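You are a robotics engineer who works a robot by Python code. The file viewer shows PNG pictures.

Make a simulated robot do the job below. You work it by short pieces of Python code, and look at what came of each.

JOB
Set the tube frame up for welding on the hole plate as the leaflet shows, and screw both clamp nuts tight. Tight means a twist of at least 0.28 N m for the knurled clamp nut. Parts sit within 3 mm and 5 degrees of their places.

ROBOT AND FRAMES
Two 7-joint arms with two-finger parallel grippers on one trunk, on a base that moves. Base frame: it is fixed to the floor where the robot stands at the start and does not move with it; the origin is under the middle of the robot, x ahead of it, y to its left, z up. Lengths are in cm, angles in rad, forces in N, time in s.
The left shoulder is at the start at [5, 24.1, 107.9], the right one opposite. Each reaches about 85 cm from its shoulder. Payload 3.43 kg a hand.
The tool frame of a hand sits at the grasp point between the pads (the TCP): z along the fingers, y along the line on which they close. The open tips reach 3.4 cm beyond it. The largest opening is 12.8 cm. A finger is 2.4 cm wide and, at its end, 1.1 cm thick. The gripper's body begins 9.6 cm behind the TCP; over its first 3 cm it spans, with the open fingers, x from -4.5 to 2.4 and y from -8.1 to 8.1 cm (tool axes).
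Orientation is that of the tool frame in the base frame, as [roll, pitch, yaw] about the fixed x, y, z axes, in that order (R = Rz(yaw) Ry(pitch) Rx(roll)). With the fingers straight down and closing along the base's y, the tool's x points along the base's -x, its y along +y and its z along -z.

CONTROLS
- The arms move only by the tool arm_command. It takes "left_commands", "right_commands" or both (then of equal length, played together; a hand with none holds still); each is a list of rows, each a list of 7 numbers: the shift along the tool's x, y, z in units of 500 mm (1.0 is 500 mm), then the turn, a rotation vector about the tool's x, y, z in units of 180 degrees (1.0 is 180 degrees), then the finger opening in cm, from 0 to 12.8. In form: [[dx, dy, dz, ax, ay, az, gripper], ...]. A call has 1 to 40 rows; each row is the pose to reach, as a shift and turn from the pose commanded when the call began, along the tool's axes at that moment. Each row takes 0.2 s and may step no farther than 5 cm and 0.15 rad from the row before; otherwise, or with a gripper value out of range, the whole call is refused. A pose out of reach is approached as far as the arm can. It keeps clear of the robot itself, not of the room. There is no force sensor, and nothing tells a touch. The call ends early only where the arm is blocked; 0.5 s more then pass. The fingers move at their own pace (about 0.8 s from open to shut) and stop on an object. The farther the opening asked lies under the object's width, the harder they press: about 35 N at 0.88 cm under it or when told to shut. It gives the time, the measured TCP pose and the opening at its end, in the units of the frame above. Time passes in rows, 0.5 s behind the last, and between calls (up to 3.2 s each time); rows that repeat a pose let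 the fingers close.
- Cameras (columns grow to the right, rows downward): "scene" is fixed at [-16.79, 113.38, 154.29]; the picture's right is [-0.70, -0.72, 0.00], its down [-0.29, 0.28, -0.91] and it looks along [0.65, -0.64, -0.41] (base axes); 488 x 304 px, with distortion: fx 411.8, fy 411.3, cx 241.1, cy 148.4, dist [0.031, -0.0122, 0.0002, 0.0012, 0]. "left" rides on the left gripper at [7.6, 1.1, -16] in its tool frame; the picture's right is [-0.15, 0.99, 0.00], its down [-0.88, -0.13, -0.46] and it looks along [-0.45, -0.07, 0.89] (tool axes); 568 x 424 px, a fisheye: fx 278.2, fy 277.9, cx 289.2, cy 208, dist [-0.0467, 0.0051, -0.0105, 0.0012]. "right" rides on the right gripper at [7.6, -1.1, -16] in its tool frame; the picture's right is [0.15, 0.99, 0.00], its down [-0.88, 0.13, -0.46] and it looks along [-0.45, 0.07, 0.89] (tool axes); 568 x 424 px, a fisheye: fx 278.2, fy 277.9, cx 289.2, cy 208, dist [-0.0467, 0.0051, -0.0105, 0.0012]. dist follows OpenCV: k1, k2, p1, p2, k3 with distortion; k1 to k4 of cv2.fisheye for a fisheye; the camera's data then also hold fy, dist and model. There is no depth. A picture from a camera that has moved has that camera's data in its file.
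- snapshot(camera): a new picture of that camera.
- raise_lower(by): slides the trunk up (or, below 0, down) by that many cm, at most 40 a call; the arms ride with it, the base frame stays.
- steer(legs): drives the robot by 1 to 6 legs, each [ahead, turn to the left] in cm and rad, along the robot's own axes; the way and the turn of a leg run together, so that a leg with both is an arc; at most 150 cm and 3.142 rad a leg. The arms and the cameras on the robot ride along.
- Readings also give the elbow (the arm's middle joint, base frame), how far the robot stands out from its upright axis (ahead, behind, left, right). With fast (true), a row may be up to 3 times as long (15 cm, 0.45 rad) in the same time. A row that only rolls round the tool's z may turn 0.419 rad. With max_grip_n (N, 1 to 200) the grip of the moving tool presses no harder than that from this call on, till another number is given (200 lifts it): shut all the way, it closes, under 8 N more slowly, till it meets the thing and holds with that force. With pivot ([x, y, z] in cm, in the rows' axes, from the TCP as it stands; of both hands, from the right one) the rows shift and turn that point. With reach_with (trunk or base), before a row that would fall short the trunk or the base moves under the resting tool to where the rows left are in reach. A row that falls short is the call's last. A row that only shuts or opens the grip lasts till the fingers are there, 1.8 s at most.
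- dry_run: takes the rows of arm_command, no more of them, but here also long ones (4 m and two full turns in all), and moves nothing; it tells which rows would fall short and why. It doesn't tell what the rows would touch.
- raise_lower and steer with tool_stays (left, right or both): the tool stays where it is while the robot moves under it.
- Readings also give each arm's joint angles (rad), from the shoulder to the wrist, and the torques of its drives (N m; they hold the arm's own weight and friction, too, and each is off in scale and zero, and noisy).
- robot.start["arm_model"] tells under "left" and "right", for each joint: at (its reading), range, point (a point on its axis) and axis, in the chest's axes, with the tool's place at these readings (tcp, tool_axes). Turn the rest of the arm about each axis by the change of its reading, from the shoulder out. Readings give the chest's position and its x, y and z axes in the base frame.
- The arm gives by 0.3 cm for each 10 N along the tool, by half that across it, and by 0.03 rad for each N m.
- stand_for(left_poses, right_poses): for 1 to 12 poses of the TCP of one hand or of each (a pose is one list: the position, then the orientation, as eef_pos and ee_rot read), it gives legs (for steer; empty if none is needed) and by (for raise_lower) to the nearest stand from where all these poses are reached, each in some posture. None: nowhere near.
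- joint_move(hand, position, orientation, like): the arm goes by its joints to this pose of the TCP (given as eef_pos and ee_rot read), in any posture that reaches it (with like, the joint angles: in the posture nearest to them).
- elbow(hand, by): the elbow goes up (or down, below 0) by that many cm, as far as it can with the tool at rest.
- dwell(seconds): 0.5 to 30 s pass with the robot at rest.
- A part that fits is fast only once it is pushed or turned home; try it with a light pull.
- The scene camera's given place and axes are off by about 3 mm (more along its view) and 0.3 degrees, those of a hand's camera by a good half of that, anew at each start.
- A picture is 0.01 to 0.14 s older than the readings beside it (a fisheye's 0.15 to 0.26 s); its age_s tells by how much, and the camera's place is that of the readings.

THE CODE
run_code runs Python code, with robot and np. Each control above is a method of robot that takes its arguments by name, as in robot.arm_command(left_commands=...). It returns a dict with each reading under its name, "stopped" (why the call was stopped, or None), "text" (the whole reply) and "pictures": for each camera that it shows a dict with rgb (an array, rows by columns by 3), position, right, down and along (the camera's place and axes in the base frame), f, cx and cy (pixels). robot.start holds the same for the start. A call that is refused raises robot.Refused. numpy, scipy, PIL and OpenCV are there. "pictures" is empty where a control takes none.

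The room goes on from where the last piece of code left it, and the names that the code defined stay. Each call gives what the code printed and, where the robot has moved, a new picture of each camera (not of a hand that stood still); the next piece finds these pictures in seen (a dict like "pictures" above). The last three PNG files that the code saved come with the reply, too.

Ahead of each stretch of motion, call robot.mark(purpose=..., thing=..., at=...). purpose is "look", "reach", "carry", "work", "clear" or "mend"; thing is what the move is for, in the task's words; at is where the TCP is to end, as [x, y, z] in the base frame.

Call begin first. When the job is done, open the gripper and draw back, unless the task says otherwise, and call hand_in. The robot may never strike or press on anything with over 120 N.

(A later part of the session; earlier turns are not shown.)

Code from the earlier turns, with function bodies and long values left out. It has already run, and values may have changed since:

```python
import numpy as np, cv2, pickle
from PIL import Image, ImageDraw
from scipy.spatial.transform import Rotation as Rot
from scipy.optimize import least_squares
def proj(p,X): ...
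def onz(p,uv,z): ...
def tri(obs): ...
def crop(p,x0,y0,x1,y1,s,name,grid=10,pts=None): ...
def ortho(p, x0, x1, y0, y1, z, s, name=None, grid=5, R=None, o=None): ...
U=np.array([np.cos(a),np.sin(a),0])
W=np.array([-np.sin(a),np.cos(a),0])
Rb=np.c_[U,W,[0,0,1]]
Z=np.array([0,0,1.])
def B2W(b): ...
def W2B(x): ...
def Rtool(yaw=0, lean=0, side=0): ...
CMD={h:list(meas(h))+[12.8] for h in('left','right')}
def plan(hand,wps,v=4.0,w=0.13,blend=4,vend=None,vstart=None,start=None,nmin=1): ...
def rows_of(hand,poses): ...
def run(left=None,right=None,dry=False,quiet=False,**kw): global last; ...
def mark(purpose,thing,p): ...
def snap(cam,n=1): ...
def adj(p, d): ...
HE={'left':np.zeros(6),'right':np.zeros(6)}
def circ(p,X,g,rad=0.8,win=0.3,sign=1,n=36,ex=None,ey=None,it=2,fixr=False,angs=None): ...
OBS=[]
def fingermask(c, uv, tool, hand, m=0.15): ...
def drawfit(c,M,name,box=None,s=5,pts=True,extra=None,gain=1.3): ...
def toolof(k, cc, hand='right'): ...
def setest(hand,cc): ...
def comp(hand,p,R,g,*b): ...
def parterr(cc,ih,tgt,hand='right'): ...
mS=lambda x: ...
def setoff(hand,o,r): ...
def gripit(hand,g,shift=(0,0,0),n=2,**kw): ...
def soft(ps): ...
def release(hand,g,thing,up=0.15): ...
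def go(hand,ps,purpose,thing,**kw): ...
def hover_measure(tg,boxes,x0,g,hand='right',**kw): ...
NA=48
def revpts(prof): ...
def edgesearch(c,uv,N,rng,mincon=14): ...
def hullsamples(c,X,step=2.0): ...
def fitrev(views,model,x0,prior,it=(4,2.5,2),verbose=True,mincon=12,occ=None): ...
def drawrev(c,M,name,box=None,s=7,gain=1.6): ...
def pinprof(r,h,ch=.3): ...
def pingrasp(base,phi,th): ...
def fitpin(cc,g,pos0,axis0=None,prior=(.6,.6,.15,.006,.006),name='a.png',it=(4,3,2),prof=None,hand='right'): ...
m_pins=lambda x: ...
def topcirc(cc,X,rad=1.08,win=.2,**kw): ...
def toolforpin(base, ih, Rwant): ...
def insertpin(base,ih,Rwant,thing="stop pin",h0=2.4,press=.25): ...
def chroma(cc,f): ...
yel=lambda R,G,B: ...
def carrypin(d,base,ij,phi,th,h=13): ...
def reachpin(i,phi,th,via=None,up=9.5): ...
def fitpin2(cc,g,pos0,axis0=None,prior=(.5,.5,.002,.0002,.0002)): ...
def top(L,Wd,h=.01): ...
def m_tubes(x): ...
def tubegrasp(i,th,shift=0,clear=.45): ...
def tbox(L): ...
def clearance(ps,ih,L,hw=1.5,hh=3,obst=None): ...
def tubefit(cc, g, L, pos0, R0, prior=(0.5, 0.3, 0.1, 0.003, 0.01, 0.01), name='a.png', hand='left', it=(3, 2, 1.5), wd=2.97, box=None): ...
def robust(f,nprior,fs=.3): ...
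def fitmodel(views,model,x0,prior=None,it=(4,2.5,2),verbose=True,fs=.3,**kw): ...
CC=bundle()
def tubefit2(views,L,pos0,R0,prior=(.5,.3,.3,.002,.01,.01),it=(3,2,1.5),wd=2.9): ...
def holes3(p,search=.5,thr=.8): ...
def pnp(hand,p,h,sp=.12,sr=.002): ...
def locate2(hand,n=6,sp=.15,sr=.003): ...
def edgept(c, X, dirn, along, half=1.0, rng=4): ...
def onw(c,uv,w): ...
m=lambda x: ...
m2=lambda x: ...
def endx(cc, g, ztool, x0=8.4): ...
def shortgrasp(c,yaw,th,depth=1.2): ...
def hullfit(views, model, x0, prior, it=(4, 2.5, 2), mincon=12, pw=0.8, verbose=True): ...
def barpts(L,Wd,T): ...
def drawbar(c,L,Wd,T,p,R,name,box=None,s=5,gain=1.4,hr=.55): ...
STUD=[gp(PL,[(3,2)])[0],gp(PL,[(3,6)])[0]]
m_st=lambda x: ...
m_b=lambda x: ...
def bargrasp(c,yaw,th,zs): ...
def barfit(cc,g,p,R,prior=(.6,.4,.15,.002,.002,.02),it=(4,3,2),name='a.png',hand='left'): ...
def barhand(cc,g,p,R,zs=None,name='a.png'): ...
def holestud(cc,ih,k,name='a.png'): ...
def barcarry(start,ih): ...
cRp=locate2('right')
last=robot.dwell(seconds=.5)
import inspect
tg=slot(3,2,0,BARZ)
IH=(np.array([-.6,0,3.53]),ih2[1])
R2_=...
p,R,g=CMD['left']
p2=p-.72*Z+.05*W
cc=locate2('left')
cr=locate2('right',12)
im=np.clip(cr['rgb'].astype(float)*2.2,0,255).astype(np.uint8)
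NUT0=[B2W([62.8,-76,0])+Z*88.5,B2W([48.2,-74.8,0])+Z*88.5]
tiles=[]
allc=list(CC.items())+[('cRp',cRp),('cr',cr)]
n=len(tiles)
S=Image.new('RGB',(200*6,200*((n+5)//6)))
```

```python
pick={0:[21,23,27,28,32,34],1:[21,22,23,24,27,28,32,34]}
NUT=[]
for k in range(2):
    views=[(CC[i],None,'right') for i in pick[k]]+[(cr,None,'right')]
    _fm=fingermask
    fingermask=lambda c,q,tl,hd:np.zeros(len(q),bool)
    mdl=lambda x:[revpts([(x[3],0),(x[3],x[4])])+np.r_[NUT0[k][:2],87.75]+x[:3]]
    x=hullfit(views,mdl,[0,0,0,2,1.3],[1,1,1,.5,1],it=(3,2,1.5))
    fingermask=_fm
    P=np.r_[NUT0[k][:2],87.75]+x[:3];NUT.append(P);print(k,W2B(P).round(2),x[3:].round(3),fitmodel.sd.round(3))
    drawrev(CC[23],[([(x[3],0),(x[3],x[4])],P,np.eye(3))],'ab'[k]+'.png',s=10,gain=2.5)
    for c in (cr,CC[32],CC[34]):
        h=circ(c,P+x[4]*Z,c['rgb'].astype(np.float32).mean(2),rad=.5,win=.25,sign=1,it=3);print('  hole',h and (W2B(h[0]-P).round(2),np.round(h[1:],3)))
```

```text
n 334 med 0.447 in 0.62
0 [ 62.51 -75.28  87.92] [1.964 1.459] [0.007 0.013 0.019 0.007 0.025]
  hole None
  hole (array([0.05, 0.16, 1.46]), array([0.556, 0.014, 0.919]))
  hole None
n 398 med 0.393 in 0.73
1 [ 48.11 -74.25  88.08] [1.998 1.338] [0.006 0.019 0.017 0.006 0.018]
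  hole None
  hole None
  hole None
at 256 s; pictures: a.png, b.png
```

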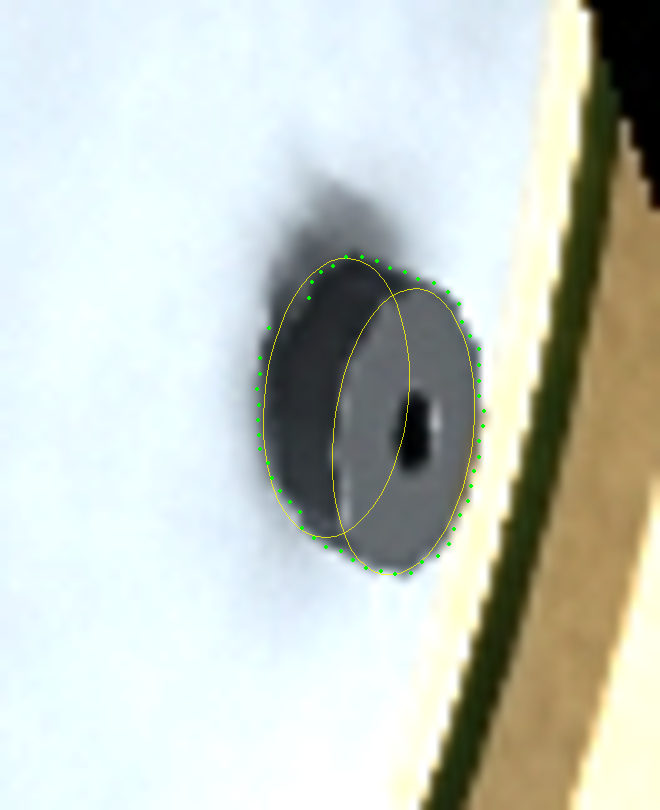

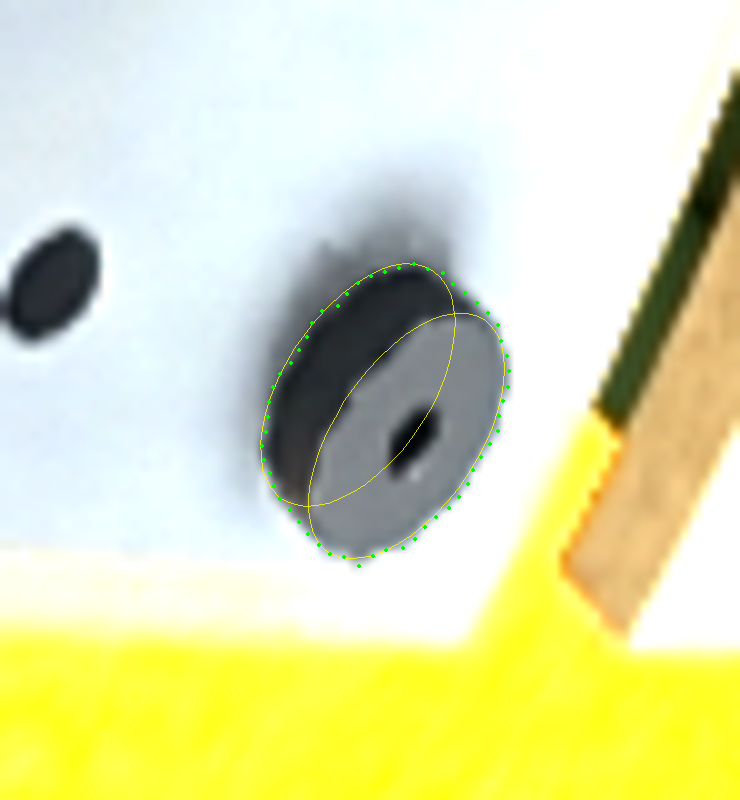

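```python
p,R,g=CMD['left']
Rp=Rtool(180,-20,-20);pk=B2W([67,11,0])+106*Z
ps=soft(plan('left',[(p+7*Z,R,4.6,3),(pk,Rp,5.5)],v=3.5))
r=go('left',ps,"clear","clamp bar")
cl=locate2('left',8)
p2,R2_,ih2,c=barfit(cl,5.5,tg[0],tg[1],prior=(.6,.4,.3,.02,.02,.05),name='a.png')
print(W2B(p2-tg[0]),Rb.T@Rot.from_matrix(R2_@tg[1].T).as_rotvec())
```

```text
13 rows: left hand would fall short: row 5, 6, 7, 8, 9, 10, 11, 12, 13 (row 5: joint 4 at its end (1 is at the shoulder); short by 1.7 cm and 0.017 rad; another posture of the arm reaches the last pose; with reach_with the robot looks for a place from which the rows are in reach)
Traceback (most recent call last):
  File "code117", line 4, in <module>
    r=go('left',ps,"clear","clamp bar")
  File "code36", line 6, in go
    r=run(**{hand:ps},dry=True);assert 'every row' in r['text']
                                       ^^^^^^^^^^^^^^^^^^^^^^^^
AssertionError
at 256 s; pictures: scene
```

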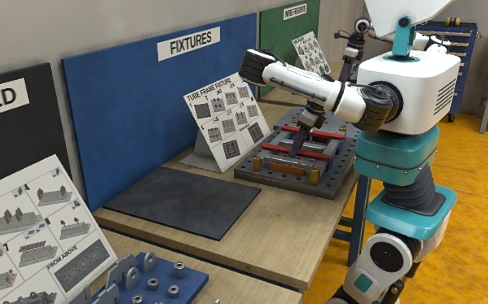

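```python
p,R,g=CMD['left']
Rp=Rtool(180,-3,-20);pk=B2W([68,11,0])+106*Z
ps=soft(plan('left',[(p+4*Z,R,4.6,1.5),(p+8*Z+3*U+4*W,Rtool(180,-10,-3),5,4),(pk,Rp,5.5)],v=3.5))
r=go('left',ps,"clear","clamp bar")
cl=locate2('left',8)
p2,R2_,ih2,c=barfit(cl,5.5,tg[0],tg[1],prior=(.6,.4,.3,.02,.02,.05),name='a.png')
print(W2B(p2-tg[0]),Rb.T@Rot.from_matrix(R2_@tg[1].T).as_rotvec())
```

```text
13 rows: every row is in reach
left B [ 68.03  11.03 106.06] err [0.03 0.03 0.06] rot err [-0.005 -0.003 -0.001] grip 5.52 q [1.963, 1.648, -1.649, 2.152, -1.206, 1.56, 0.789] tau [5.53, -3.44, 5.9, -0.71, 0.12, -0.25, 0.06]
right B [ 59.23 -65.73 108.09] err [-0.04  0.01  0.04] rot err [-0.003 -0.003  0.   ] grip 6.97 q [2.019, 1.389, -1.716, 1.841, -1.463, 1.611, 0.213] tau [8.16, -4.51, 6.8, -0.8, -0.08, -0.24, 0.06]
t 259.0 stopped None chest [30.4, -4.15, 120.01]
holes 7 rms 0.06 d [-0.16  0.07  0.05] [-0.1 -1.  -0.1]
off [ 0.09  0.11 -0.05] rot [-0.004 -0.002 -0.   ]
n 215 med 0.113 in 0.99
bar shift [ 0.02 -0.2   0.02] [ 0.007  0.001 -0.002] hole (array([ 0.07, -0.04,  1.25]), array([0.544, 0.01 , 0.342]))
[ 0.021 -0.201  0.017] [ 0.007  0.001 -0.002]
at 259 s; pictures: scene, left, a.png
```

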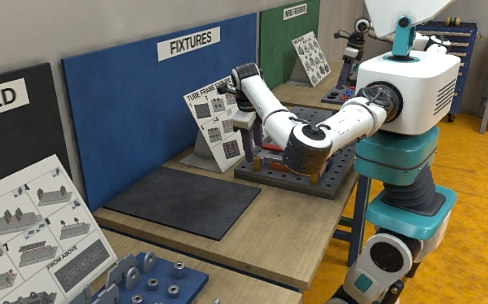

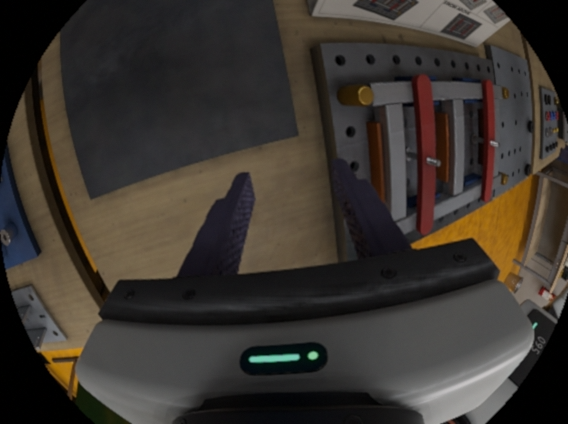

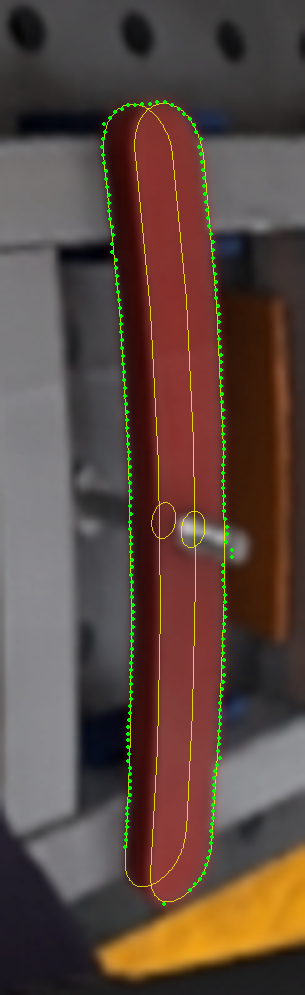

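```python
am=robot.start['arm_model']['right'];print([j['range'] for j in am['joints']] if 'joints' in am else am)
NH=1.45;NR=2.0
NUT=[np.r_[NUT[0][:2],87.75],np.r_[NUT[1][:2],87.75]]
TIPZ=3.4+.45
def dry(hand,poses):
    r=robot.dry_run(**{hand+'_commands':rows_of(hand,poses)});print(r['text'])
for k,n in((0,0),(1,1)):
    seq=[(NUT[n]+(TIPZ+4)*Z,Rtool(-100),6),(NUT[n]+TIPZ*Z,Rtool(-100),6),(NUT[n]+(TIPZ+12)*Z,Rtool(-100),6)]
    S=STUD[k]+(7.27+TIPZ)*Z
    seq+=[(S+3*Z,Rtool(-30),6),(S,Rtool(35),6)]+[(S-2*Z,Rtool(y),6) for y in(-30,-100,-170,-240,-270)]
    dry('right',seq)
```

```text
{'at': [2.16002, 0.51557, -1.17653, 1.83521, -0.82153, 2.00992, -1.53781], 'range': [[-1.15192, 2.96706], [-0.40143, 2.56563], [-2.56563, 2.56563], [0.03491, 2.51327], [-2.86234, 2.86234], [-2.00713, 2.00713], [-3.00197, 3.00197]], 'point': [[5.0, -17.67, 0.0], [5.0, -24.11, 0.0], [11.73, -28.7, 4.5], [27.75, -37.79, 16.13], [28.95, -29.64, 21.46], [28.34, -11.2, 30.15], [28.34, -11.19, 24.65]], 'axis': [[0.0, -1.0, 0.0], [0.5558, 0.0, -0.8313], [0.7233, -0.493, 0.4835], [-0.6706, -0.3342, 0.6623], [-0.0299, 0.9042, 0.426], [-0.9995, -0.033, -0.0002], [0.0001, 0.001, -1.0]], 'slides': [False, False, False, False, False, False, False], 'tcp': [28.34, -11.17, 6.55], 'tool_axes': [[-1.0, 0.0, -0.0001], [0.0, 1.0, 0.001], [0.0001, 0.001, -1.0]]}
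right hand would fall short: row 5, 6 (row 5: the arm would meet the robot's body; short by 0.4 cm and 0.733 rad; another posture of the arm reaches the last pose; with reach_with the robot looks for a place from which the rows are in reach)
right hand would fall short: row 5, 6 (row 5: joint 3, 7 at its end (1 is at the shoulder); short by 0.3 cm and 0.157 rad; another posture of the arm reaches the last pose; with reach_with the robot looks for a place from which the rows are in reach)
at 259 s; pictures: scene
```

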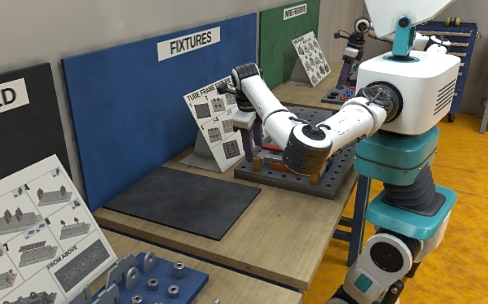

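```python
for k,n in((0,0),(1,1)):
  for ys in (np.arange(-100,70,-0+10),np.arange(-100,-330,-10)):
    seq=[(NUT[n]+(TIPZ+4)*Z,Rtool(-100),6),(NUT[n]+TIPZ*Z,Rtool(-100),6),(NUT[n]+(TIPZ+12)*Z,Rtool(-100),6)]
    S=STUD[k]+(7.27+TIPZ)*Z
    seq+=[(S+3*Z,Rtool(-100),6)]+[(S-1*Z,Rtool(y),6) for y in ys]
    print(k,dict(zip(range(5,5+len(ys)),ys.tolist())));dry('right',seq)
```

```text
0 {5: -100, 6: -90, 7: -80, 8: -70, 9: -60, 10: -50, 11: -40, 12: -30, 13: -20, 14: -10, 15: 0, 16: 10, 17: 20, 18: 30, 19: 40, 20: 50, 21: 60}
right hand would fall short: row 16, 17, 18, 19, 20, 21 (row 16: the arm would meet the robot's body; short by 0.0 cm and 1.292 rad; another posture of the arm reaches the last pose; with reach_with the robot looks for a place from which the rows are in reach)
0 {5: -100, 6: -110, 7: -120, 8: -130, 9: -140, 10: -150, 11: -160, 12: -170, 13: -180, 14: -190, 15: -200, 16: -210, 17: -220, 18: -230, 19: -240, 20: -250, 21: -260, 22: -270, 23: -280, 24: -290, 25: -300, 26: -310, 27: -320}
right hand would fall short: row 25, 26, 27 (row 25: the arm would meet the robot's body; short by 0.0 cm and 0.227 rad; another posture of the arm reaches the last pose; with reach_with the robot looks for a place from which the rows are in reach)
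1 {5: -100, 6: -90, 7: -80, 8: -70, 9: -60, 10: -50, 11: -40, 12: -30, 13: -20, 14: -10, 15: 0, 16: 10, 17: 20, 18: 30, 19: 40, 20: 50, 21: 60}
right hand would fall short: row 16, 17, 18, 19 (row 16: joint 3, 7 at its end (1 is at the shoulder); short by 0.1 cm and 0.681 rad; another posture of the arm reaches the last pose; with reach_with the robot looks for a place from which the rows are in reach)
1 {5: -100, 6: -110, 7: -120, 8: -130, 9: -140, 10: -150, 11: -160, 12: -170, 13: -180, 14: -190, 15: -200, 16: -210, 17: -220, 18: -230, 19: -240, 20: -250, 21: -260, 22: -270, 23: -280, 24: -290, 25: -300, 26: -310, 27: -320}
right hand would fall short: row 27 (row 27: joint 3, 7 at its end (1 is at the shoulder); short by 0.1 cm and 0.087 rad; another posture of the arm reaches the last pose; with reach_with the robot looks for a place from which the rows are in reach)
at 259 s; pictures: scene
```

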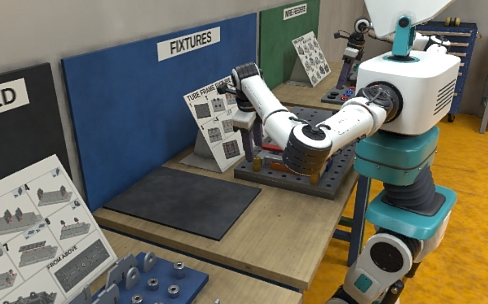

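```python
setoff('right',[.2,0,.05],[.001,-.003,0])
YP=-100
ps=soft(plan('right',[comp('right',NUT[0]+(TIPZ+5)*Z,Rtool(YP),6,3),comp('right',NUT[0]+(TIPZ+2)*Z,Rtool(YP),6)],v=3.5,w=.14))
r=go('right',ps,"reach","knurled clamp nut")
c=adj(snap('right',8),HE['right']);Image.fromarray(np.clip(c['rgb']*1.6,0,255).astype(np.uint8)).resize((1136,848),Image.BICUBIC).save('a.png')
```

```text
14 rows: every row is in reach
left B [ 68.03  11.03 106.06] err [0.03 0.03 0.06] rot err [-0.005 -0.003 -0.001] grip 5.52 q [1.962, 1.648, -1.651, 2.152, -1.208, 1.559, 0.789] tau [5.58, -3.63, 5.85, -0.79, 0.09, -0.25, 0.08]
right B [ 62.36 -75.45  93.51] err [ 0.05 -0.17 -0.04] rot err [ 0.002  0.003 -0.001] grip 5.99 q [1.689, 1.147, -1.843, 1.269, -1.477, 1.438, -1.531] tau [11.32, -1.76, 6.29, -0.61, 0.08, 0.07, 0.04]
t 262.0 stopped None chest [30.4, -4.15, 120.06]
at 262 s; pictures: scene, right, a.png
```

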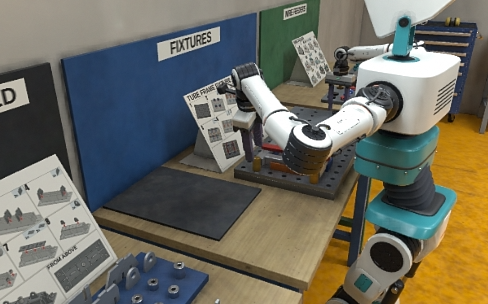

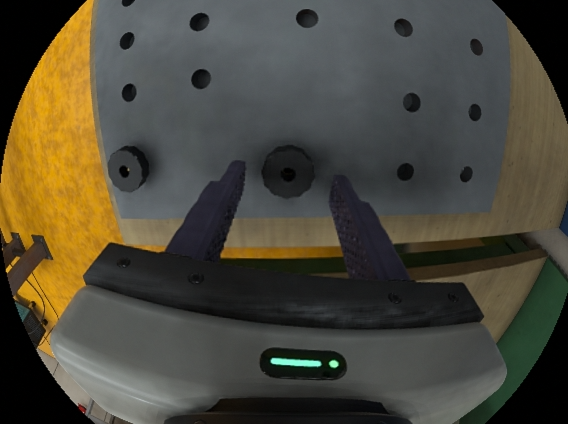

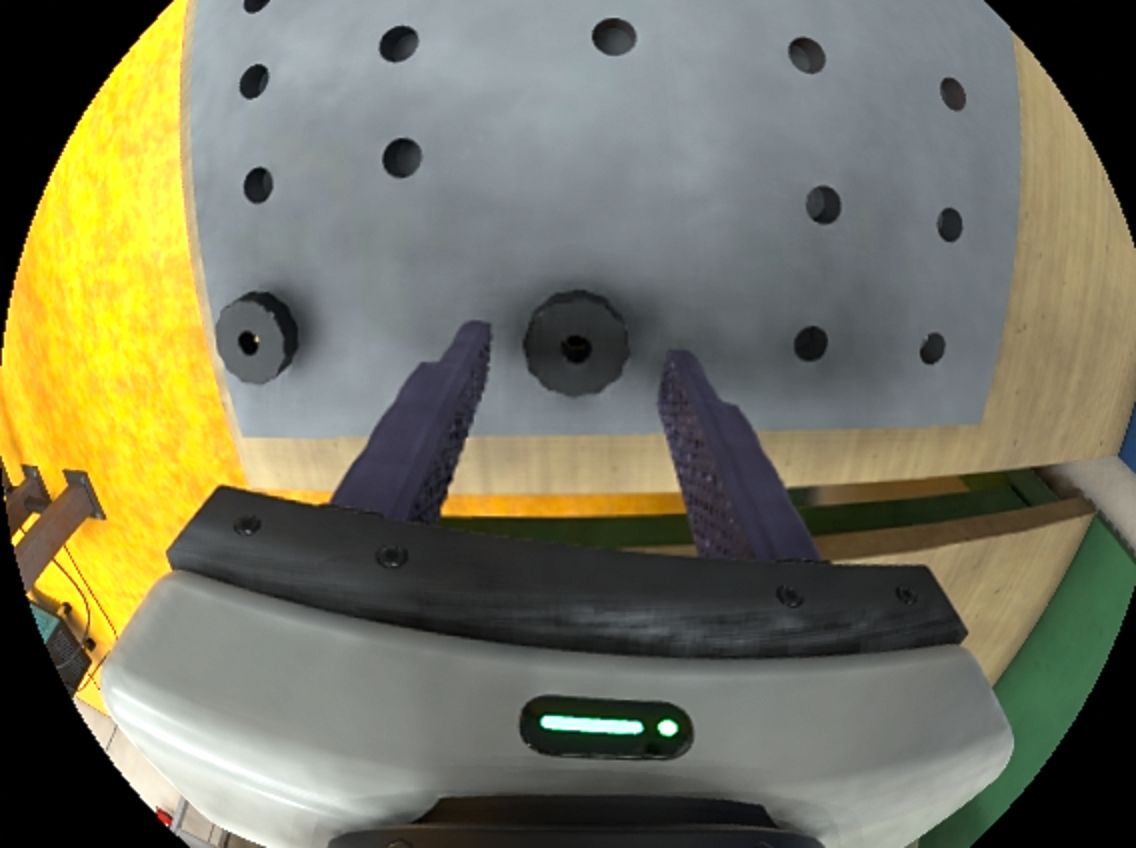

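```python
c=adj(snap('right',16),HE['right']);tl=toolof(6,c,'right')
print('tool',W2B(tl[0]).round(2))
gray=c['rgb'].astype(np.float32).mean(2)
for k in range(2):
    x=hullfit([(c,tl,'right')],lambda x:[revpts([(x[3],0),(x[3],x[4])])+NUT[k]+x[:3]],[0,0,0,2,1.45],[1,1,.02,.5,.5 if k else .02],it=(4,2.5,2),mincon=6)
    print(k,W2B(NUT[k]+x[:3]).round(2),x[3:].round(3),'in tool',(tl[1].T@(NUT[k]+x[:3]-tl[0])).round(2))
    h=circ(c,NUT[k]+x[:3]+x[4]*Z,gray,rad=.55,win=.3,sign=1,it=3);print('hole',h and (W2B(h[0]).round(2),np.round(h[1:],3),(tl[1].T@(h[0]-tl[0])).round(2)))
    if k==0: N0=NUT[0]+x[:3];H0=h
cb=dict(c);cb['rgb']=np.clip(c['rgb']*3.,0,255).astype(np.uint8)
ortho(cb,-3,3,-3,3,0,130,'a.png',grid=1,R=Rb,o=N0+1.45*Z)
crop(cb,98,138,160,200,12,'b.png')
```

```text
tool [ 62.56 -75.28  93.6 ]
n 112 med 0.338 in 0.78
0 [ 62.51 -75.07  87.75] [2.008 1.449] in tool [ 0.2  -0.05  5.85]
hole (array([ 62.52, -75.07,  89.2 ]), array([0.567, 0.012, 0.946]), array([ 0.2 , -0.05,  4.4 ]))
n 92 med 0.255 in 0.96
1 [ 47.94 -74.06  87.75] [2.056 1.234] in tool [ -1.37 -14.58   5.92]
hole (array([ 47.88, -74.09,  88.98]), array([0.567, 0.011, 0.865]), array([ -1.4 , -14.64,   4.69]))
at 262 s; pictures: a.png, b.png
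```

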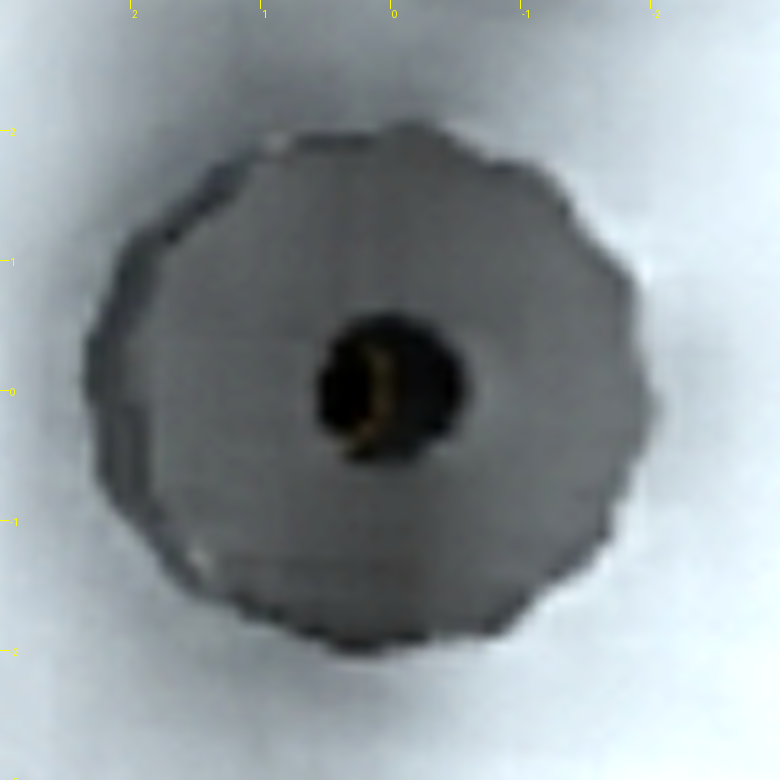

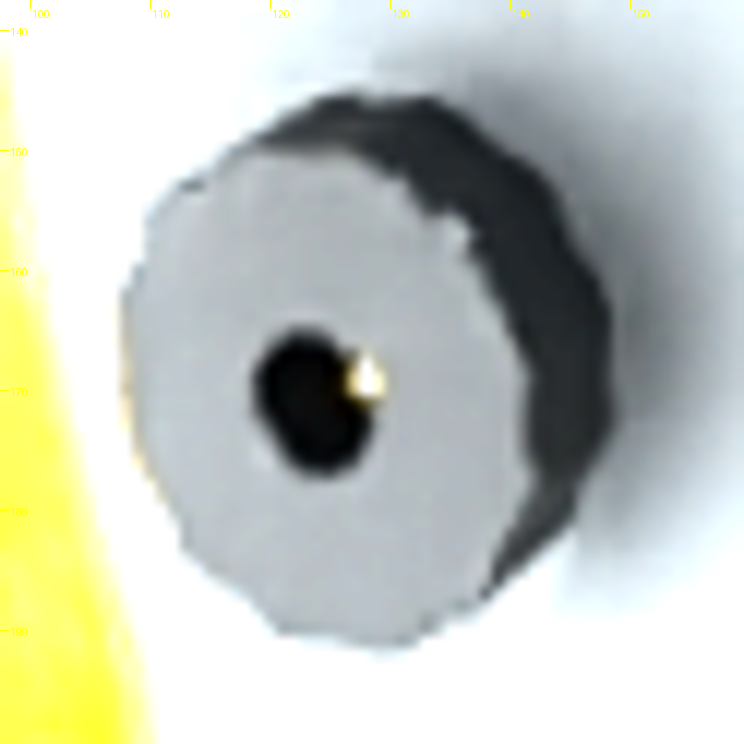

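```python
setest('right',c)
Pn=N0+tl[1]@np.array([.05,0,0]);Pn[2]=87.75
YP=-80
ps=soft(plan('right',[comp('right',Pn+TIPZ*Z,Rtool(YP),5.4)],v=1,w=.14,nmin=3))
r=go('right',ps,"reach","knurled clamp nut")
c2=adj(snap('right',12),HE['right']);tl2=toolof(5.4,c2,'right');gray=c2['rgb'].astype(np.float32).mean(2)
for zt in(1.45,1.65):
    h=circ(c2,Pn+zt*Z,gray,rad=.55,win=.3,sign=1,it=3);print('hole',zt,h and (W2B(h[0]).round(2),np.round(h[1:],3),(tl2[1].T@(h[0]-tl2[0])).round(2)))
print('tool',W2B(tl2[0]).round(2))
```

```text
off [ 0.25 -0.    0.05] rot [ 0.002  0.002 -0.002]
5 rows: every row is in reach
left B [ 68.03  11.03 106.06] err [0.03 0.03 0.06] rot err [-0.005 -0.003 -0.001] grip 5.52 q [1.962, 1.648, -1.651, 2.152, -1.208, 1.559, 0.789] tau [5.52, -3.59, 5.86, -0.79, 0.11, -0.28, 0.05]
right B [ 62.38 -74.98  91.75] err [0.1  0.04 0.2 ] rot err [-0.    -0.002  0.002] grip 5.38 q [1.641, 1.154, -1.831, 1.292, -1.491, 1.388, -1.866] tau [11.75, -0.37, 6.44, -0.06, -0.07, 0.04, 0.02]
t 263.6 stopped None chest [30.4, -4.14, 120.06]
hole 1.45 (array([ 62.46, -75.08,  89.2 ]), array([0.565, 0.014, 0.946]), array([-0.27,  0.03,  2.44]))
hole 1.65 (array([ 62.44, -75.  ,  89.4 ]), array([0.559, 0.013, 0.946]), array([-0.19,  0.02,  2.24]))
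tool [ 62.37 -74.81  91.64]
at 264 s; pictures: scene, right
```

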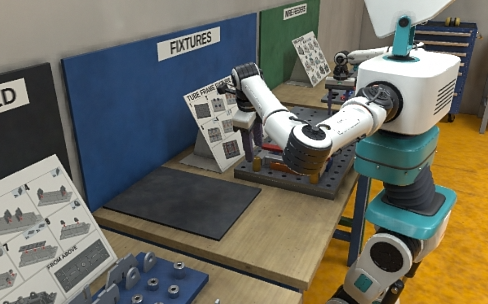

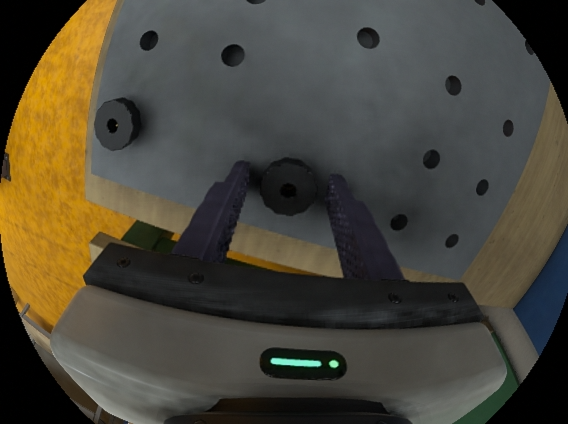

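```python
uvs=np.array([(430,43),(567,52),(659,68),(742,88),(407,138),(549,150),(646,155),(732,174),(388,245),(531,260),(375,363),(507,381),(578,391),(495,476),(563,486)])/2-.25
TH=[]
g0=cr['rgb'].astype(np.float32).mean(2)
for X in onz(cr,uvs,87.75):
    h=circ(cr,X,g0,rad=.8,win=.3,sign=1,it=3)
    if h and h[3]>.6: TH.append(h[0]);print(W2B(h[0]).round(2),np.round(h[1:],3))
```

```text
[ 79.88 -52.7   87.75] [0.821 0.011 1.   ]
[ 79.84 -62.69  87.75] [0.818 0.006 1.   ]
[ 79.84 -69.19  87.75] [0.824 0.009 1.   ]
[ 79.84 -75.37  87.75] [0.818 0.013 0.973]
[ 72.08 -52.69  87.75] [0.82 0.01 1.  ]
[ 72.06 -62.67  87.75] [0.814 0.011 1.   ]
[ 72.85 -69.16  87.75] [0.824 0.013 1.   ]
[ 72.84 -75.36  87.75] [0.812 0.013 1.   ]
[ 64.29 -52.66  87.75] [0.81  0.013 1.   ]
[ 64.26 -62.66  87.75] [0.816 0.013 1.   ]
[ 55.88 -52.65  87.75] [0.82  0.012 0.919]
[ 55.85 -62.15  87.75] [0.807 0.011 0.946]
[ 55.86 -67.14  87.75] [0.823 0.011 1.   ]
[ 48.88 -62.14  87.75] [0.804 0.018 0.919]
[ 48.88 -67.13  87.75] [0.808 0.018 0.973]
at 264 s; pictures: none, as the robot has not moved
```

```python
def gray(p): return cv2.cvtColor(p['rgb'],cv2.COLOR_RGB2GRAY).astype(np.float32)
TH=np.array(TH)
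def traypnp(c0,sp=.3,sr=.003):
    g=gray(c0);o=[]
    for X in TH:
        uv=proj(c0,X)[0]
        if not(15<uv[0]<553 and 12<uv[1]<240) or np.hypot(uv[0]-289,uv[1]-208)>262: continue
        h=circ(c0,X,g,rad=.81,win=.4,sign=1,it=4)
        if h and h[3]>.7 and abs(h[1]-.81)<.06: o.append((X,proj(c0,h[0])[0]))
    Xs=np.array([x for x,_ in o]);uv=np.array([u for _,u in o])
    f=lambda d:np.r_[(proj(adj(c0,d),Xs)-uv).ravel()/.15,d/np.array([sp]*3+[sr]*3)]
    s=least_squares(robust(f,6,2),np.zeros(6),x_scale=[1]*3+[.02]*3);print('tray holes',len(o),'rms',(f(s.x)[:-6].std()*.15).round(2),s.x[:3].round(2),(s.x[3:]*1e3).round(1));return adj(c0,s.x)
ca=traypnp(c);cb_=traypnp(c2)
for k,P0 in enumerate([B2W([62.5,-75.07,89.3]),B2W([47.9,-74.08,89.2])]):
    ob=[]
    for cc_ in (cr,ca,cb_):
        h=circ(cc_,P0,gray(cc_),rad=.56,win=.4,sign=1,it=4)
        if h: ob.append((cc_,proj(cc_,h[0])[0]));print(W2B(h[0]).round(2),np.round(h[1:],3))
    X,res=tri(ob);print('nut',k,W2B(X).round(2),res);NUT[k]=np.r_[X[:2],87.75]
    t_=toolof(0,cb_,'right');print('in tool',(t_[1].T@(X-t_[0])).round(2),'tool',W2B(t_[0]).round(2))
```

```text
tray holes 11 rms 0.09 [ 0.06  0.02 -0.17] [ 0.1 -1.1 -0.9]
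tray holes 8 rms 0.06 [ 0.15  0.01 -0.01] [-2.1 -1.  -0.7]
[ 62.57 -75.03  89.3 ] [0.551 0.011 1.   ]
[ 62.56 -75.03  89.3 ] [0.57  0.012 0.946]
[ 62.59 -75.05  89.3 ] [0.563 0.014 0.919]
nut 0 [ 62.57 -74.99  89.44] [array([-0.,  0.]), array([0.1, 0.1]), array([-0. , -0.1])]
in tool [-0.18  0.02  2.23] tool [ 62.51 -74.8   91.67]
[ 48.15 -73.98  89.2 ] [0.561 0.016 0.724]
[ 47.94 -74.02  89.2 ] [0.566 0.01  0.892]
[ 47.99 -74.04  89.2 ] [0.576 0.011 0.811]
nut 1 [ 48.42 -73.81  89.85] [array([-0.,  0.]), array([ 0., -0.]), array([-0.,  0.])]
in tool [  3.46 -13.7    1.78] tool [ 62.51 -74.8   91.67]
at 264 s; pictures: none, as the robot has not moved
```

```python
NTOP=1.65
mark("reach","knurled clamp nut",CMD['right'][0])
w=gripit('right',2.5,(-.15,0,0),n=2,max_grip_n=18)
c3=traypnp(adj(snap('right',12),HE['right']));t3=toolof(w,c3,'right');print(last['right_gripper_width'],last['time'])
h=circ(c3,NUT[0]+NTOP*Z,gray(c3),rad=.56,win=.35,sign=1,it=4);print(W2B(h[0]).round(2),np.round(h[1:],3),'in tool',(t3[1].T@(h[0]-t3[0])).round(2))
cb=dict(c3);cb['rgb']=np.clip(c3['rgb']*3.,0,255).astype(np.uint8);crop(cb,230,140,350,240,8,'a.png')
```

```text
grip 3.91
tray holes 9 rms 0.08 [ 0.15 -0.01 -0.01] [-0.7 -0.2  0.7]
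3.91 264.5
[ 62.58 -75.    89.4 ] [0.572 0.017 0.919] in tool [-0.02  0.04  2.28]
at 264 s; pictures: scene, right, a.png
```

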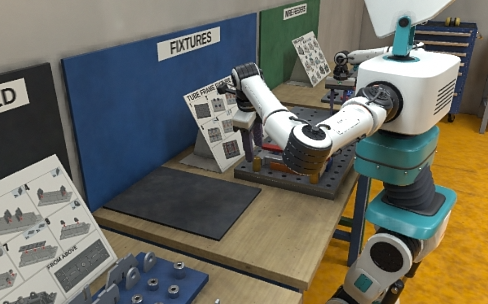

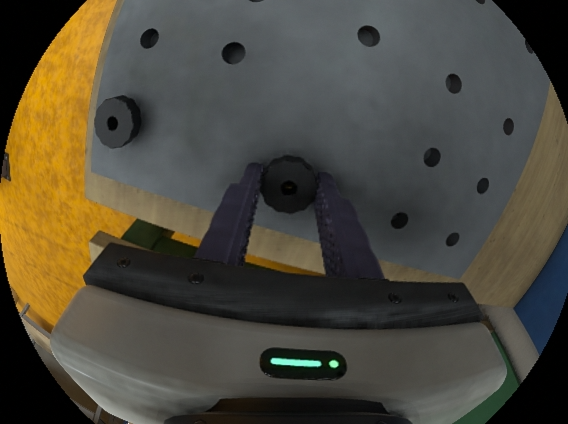

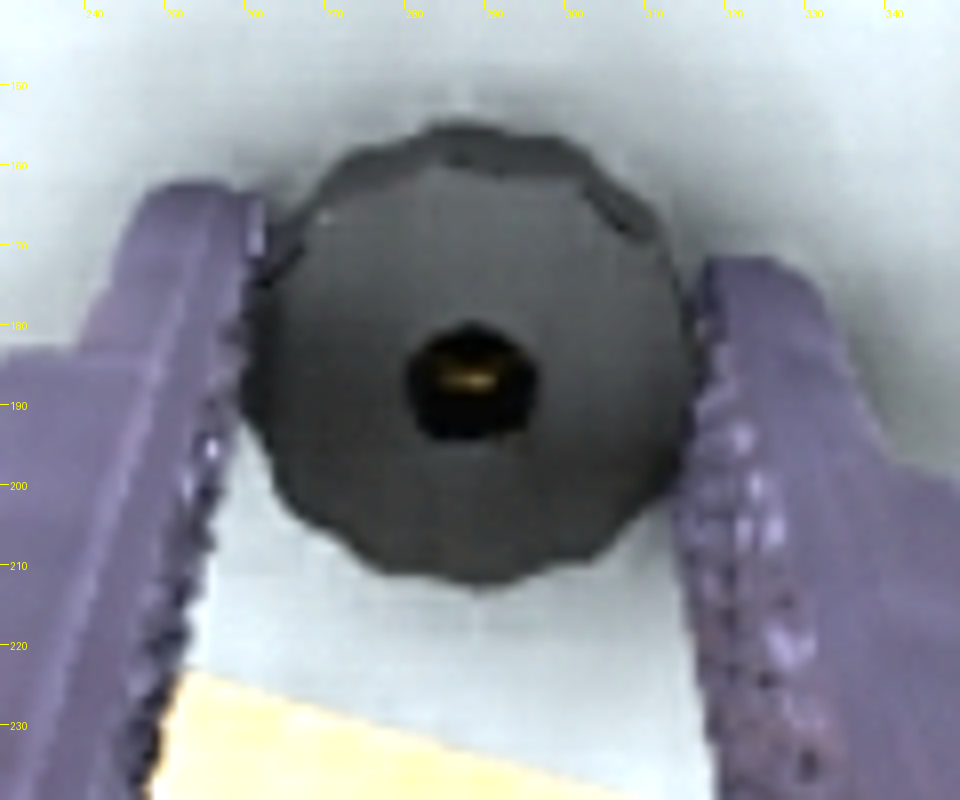

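```python
NB=3.93   # nut underside along the tool
STOP=7.27
p,R,g=CMD['right'];setoff('right',[.2,.05,.05],[.001,-.003,0])
Y0=-20
T=STUD[0]+(STOP+NB)*Z
ps=soft(plan('right',[(p+12.5*Z+4*W,Rtool(-72),g,7),comp('right',T+3.2*Z-7*W,Rtool(Y0-4),g,5),comp('right',T+1.0*Z,Rtool(Y0),g)],v=4.5,w=.14))
r=go('right',ps,"carry","knurled clamp nut")
cc=locate2('right',8);t=toolof(0,cc,'right');print('nut underside rel stud top',W2B(t[0]+t[1]@[-.02,.04,NB]-STUD[0]-STOP*Z).round(2),'tilt',W2B(t[1][:,2]).round(4))
cl=locate2('left',8);cb=dict(cl);cb['rgb']=np.clip(cl['rgb']*2.,0,255).astype(np.uint8);crop(cb,405,125,495,195,11,'a.png')
```

```text
20 rows: every row is in reach
left B [ 68.03  11.01 106.06] err [0.03 0.01 0.06] rot err [-0.005 -0.003 -0.001] grip 5.52 q [1.963, 1.648, -1.651, 2.152, -1.206, 1.559, 0.789] tau [5.55, -3.14, 5.67, -0.84, 0.11, -0.25, 0.09]
right B [ 62.86 -13.74 101.33] err [-0.02 -0.07  0.02] rot err [ 0.002 -0.003 -0.001] grip 3.87 q [1.812, -0.056, -1.642, 1.609, -1.332, 1.477, -1.389] tau [12.41, 1.22, 7.3, -1.44, 0.05, 0.05, 0.04]
t 268.7 stopped None chest [30.33, -4.3, 119.93]
holes 17 rms 0.15 d [0.08 0.01 0.  ] [ 1.4 -3.  -0.7]
off [-0.25 -0.01 -0.06] rot [ 0.001  0.002 -0.001]
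nut underside rel stud top [-0.44 -0.03  0.89] tilt [-0.005  0.    -1.   ]
holes 8 rms 0.06 d [-0.17  0.1   0.06] [-0.  -1.1 -1.3]
off [ 0.06  0.12 -0.05] rot [-0.003 -0.002  0.001]
at 269 s; pictures: scene, right, a.png
```

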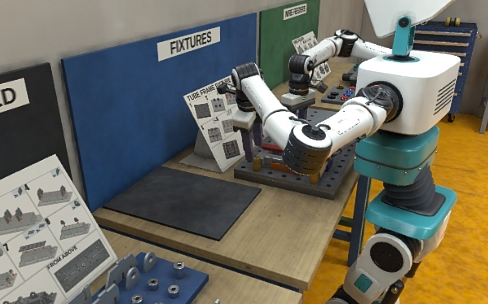

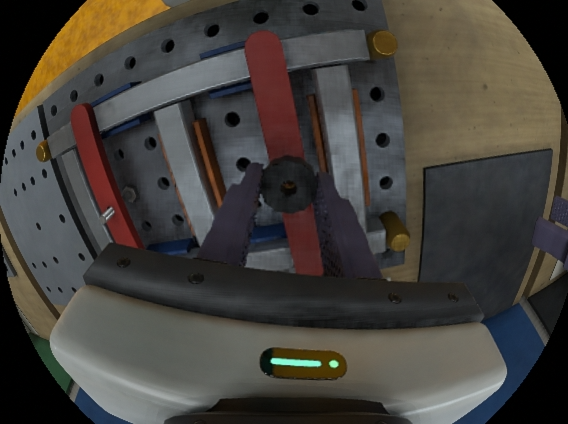

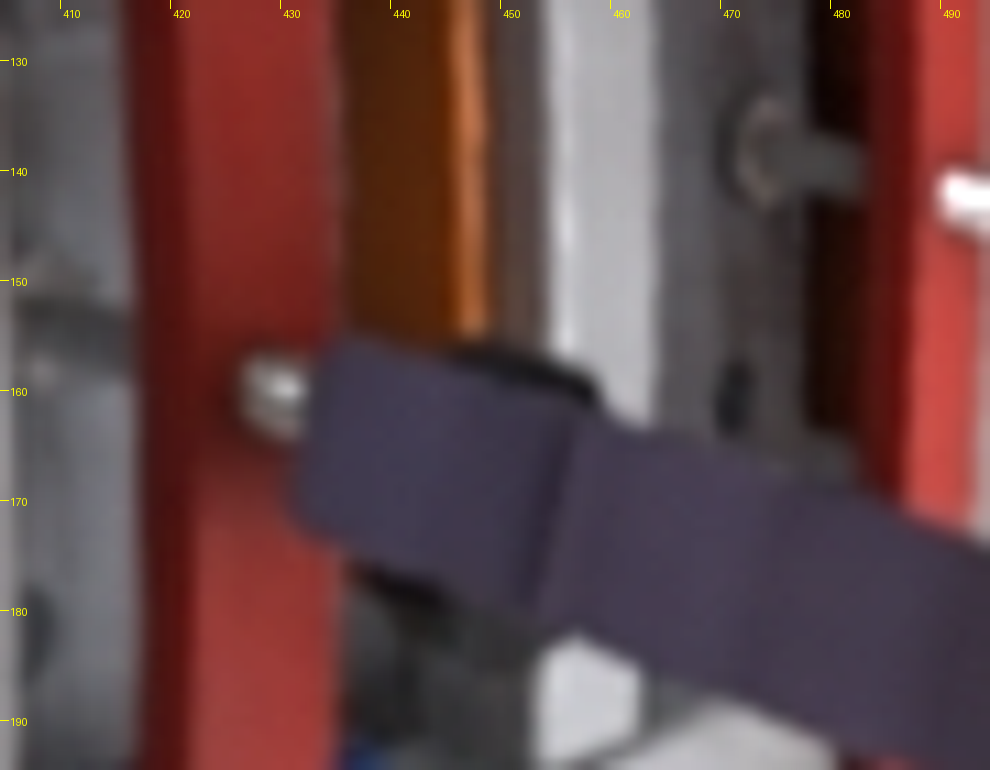

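```python
cc=locate2('right',10);t=toolof(0,cc,'right');NI=np.array([-.02,.04,NB])
e=t[0]+t[1]@NI-STUD[0]-STOP*Z;print(W2B(e).round(2))
p,R,g=CMD['right'];p2=p-e+.25*Z
r=run(right=soft(plan('right',[(p2,R,g)],v=.5,nmin=2)))
def nutpos(k,ni=None,n=8):
    cc=locate2('right',n);t=toolof(0,cc,'right');X=t[0]+t[1]@(NI if ni is None else ni);e=X-STUD[k]
    print('nut underside rel stud',W2B(e).round(2),'tilt',W2B(t[1][:,2]).round(4));return cc,t,e
cc,t,e=nutpos(0)
h=circ(cc,t[0]+t[1]@(NI-[0,0,NTOP]),gray(cc),rad=.56,win=.3,sign=1,it=4);print('hole in tool',h and ((t[1].T@(h[0]-t[0])).round(2),np.round(h[1:],3)))
cl=locate2('left',10)
drawrev(cl,[([(1.98,.3),(1.98,NTOP)],STUD[0]+e,np.eye(3)),([(.45,5.13),(.45,STOP)],STUD[0],np.eye(3))],'a.png',box=(415,135,475,195),s=14,gain=2.5)
drawrev(cc,[([(1.98,.3),(1.98,NTOP),(.56,NTOP)],STUD[0]+e,np.eye(3))],'b.png',box=(250,145,330,225),s=11,gain=2.5)
```

```text
holes 16 rms 0.08 d [ 0.11 -0.01  0.01] [ 0.9 -3.8 -1. ]
off [-0.25  0.   -0.07] rot [ 0.     0.002 -0.001]
[-0.43 -0.02  0.88]
left B [ 68.02  11.02 106.06] err [0.02 0.02 0.06] rot err [-0.005 -0.003 -0.001] grip 5.52 q [1.963, 1.648, -1.651, 2.152, -1.206, 1.559, 0.789] tau [5.64, -3.53, 5.92, -0.76, 0.12, -0.27, 0.09]
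right B [ 63.21 -13.63 100.75] err [-0.1   0.02  0.07] rot err [ 0.    -0.003 -0.001] grip 3.87 q [1.801, -0.061, -1.653, 1.595, -1.342, 1.471, -1.4] tau [12.23, 1.7, 6.76, -1.18, -0.05, -0.04, 0.02]
t 269.7 stopped None chest [30.32, -4.29, 119.93]
holes 15 rms 0.09 d [0.11 0.03 0.09] [ 2.1 -1.8 -0.9]
off [-0.22  0.04  0.  ] rot [ 0.001  0.002 -0.001]
nut underside rel stud [0.03 0.04 7.59] tilt [-0.004  0.    -1.   ]
hole in tool (array([0.01, 0.03, 2.28]), array([0.596, 0.008, 0.67 ]))
holes 7 rms 0.06 d [-0.17  0.06  0.09] [-0.1 -0.3 -0.3]
off [ 0.08  0.1  -0.09] rot [-0.004 -0.002  0.   ]
at 270 s; pictures: scene, right, a.png, b.png
```

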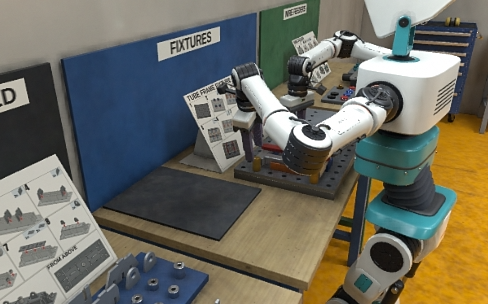

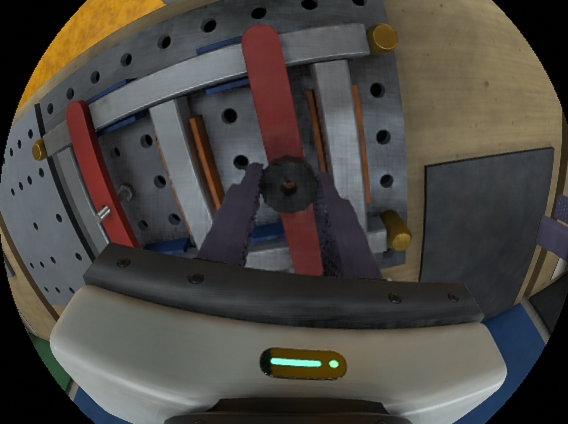

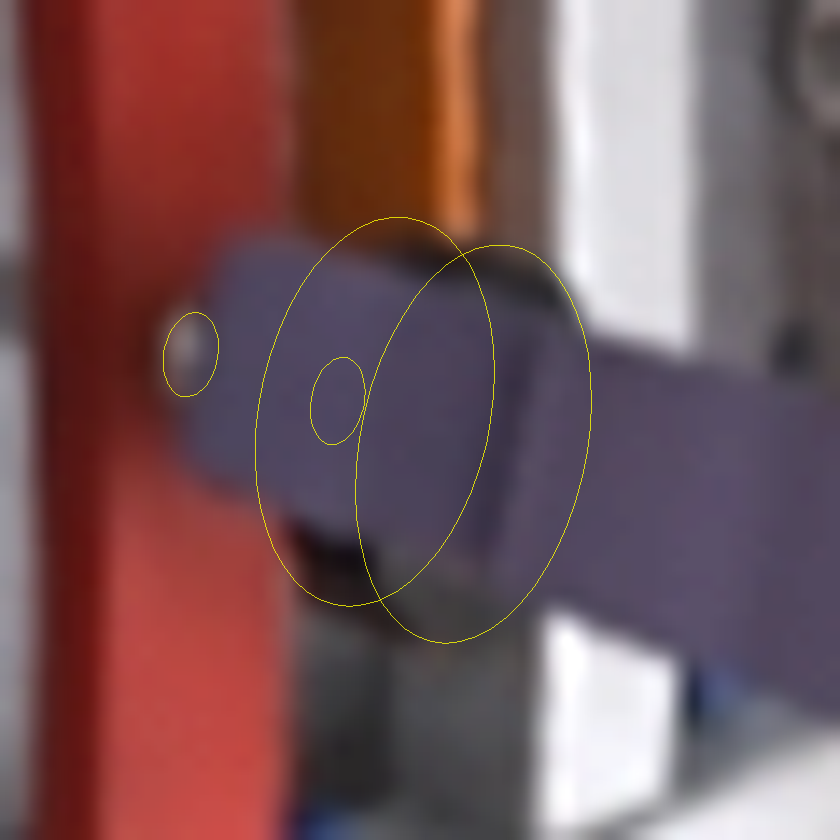

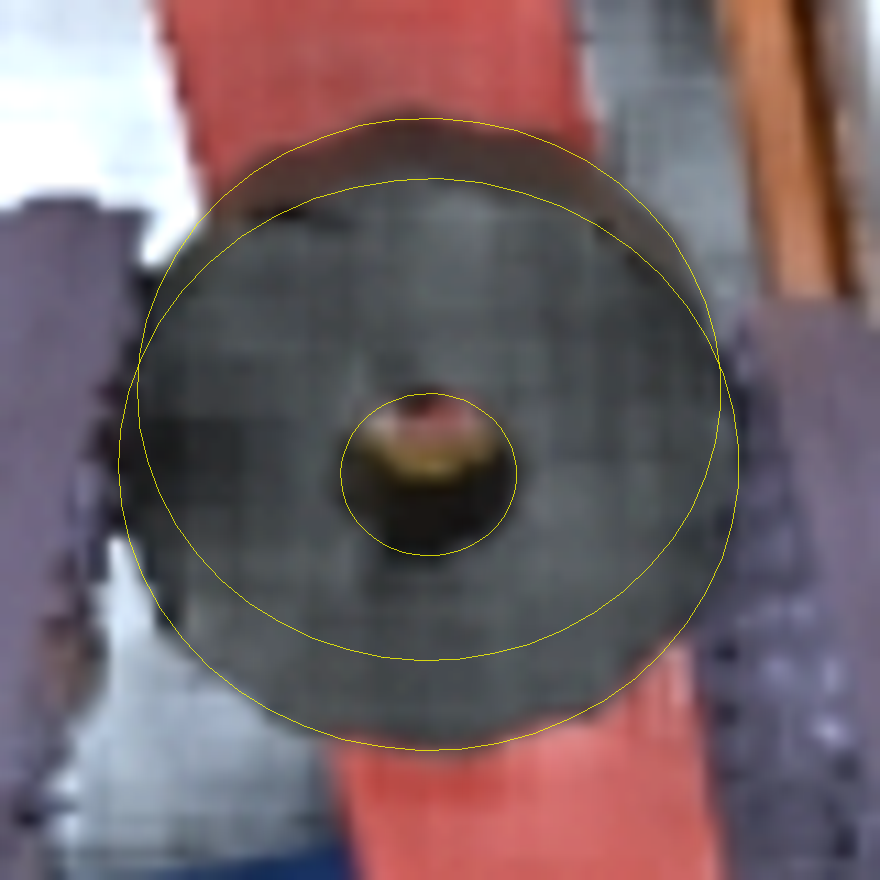

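```python
cl=locate2('left',24)
p2,R2_,ih2,c=barfit(cl,5.5,tg[0],tg[1],prior=(.6,.4,.05,.02,.02,.05),name=None);print(W2B(p2-tg[0]))
# fingers of the right hand drawn into the left picture
def boxe(lo,hi):
    P=np.array([[x,y,z] for x in(lo[0],hi[0]) for y in(lo[1],hi[1]) for z in(lo[2],hi[2])]);return [P[[i,j]] for i in range(8) for j in range(i) if bin(i^j).count('1')==1]
ex=[proj(cl,E@t[1].T+t[0]) for E in boxe([-1.2,1.95,-1],[1.2,3.0,3.4])]+[proj(cl,E@t[1].T+t[0]) for E in boxe([-1.2,-3.0,-1],[1.2,-1.95,3.4])]
ex+=[np.r_[q,q[:1]] for q in proj(cl,revpts([(1.98,.3),(1.98,NTOP)])+STUD[0]+e).reshape(-1,NA,2)]
fitmodel.C=[];drawfit(cl,[],'a.png',box=(415,135,475,195),s=14,gain=1.5,extra=ex)
im=(255*(cl['rgb']/255.)**.55).astype(np.uint8);crop(im,415,135,475,195,14,'b.png')
```

```text
holes 7 rms 0.06 d [-0.17  0.06  0.09] [ 0.  -0.2 -0.2]
off [ 0.08  0.1  -0.08] rot [-0.004 -0.002  0.   ]
n 203 med 0.157 in 0.98
bar shift [ 0.03 -0.22  0.  ] [ 0.003 -0.003  0.002] hole None
[ 0.032 -0.22   0.002]
at 270 s; pictures: a.png, b.png
```

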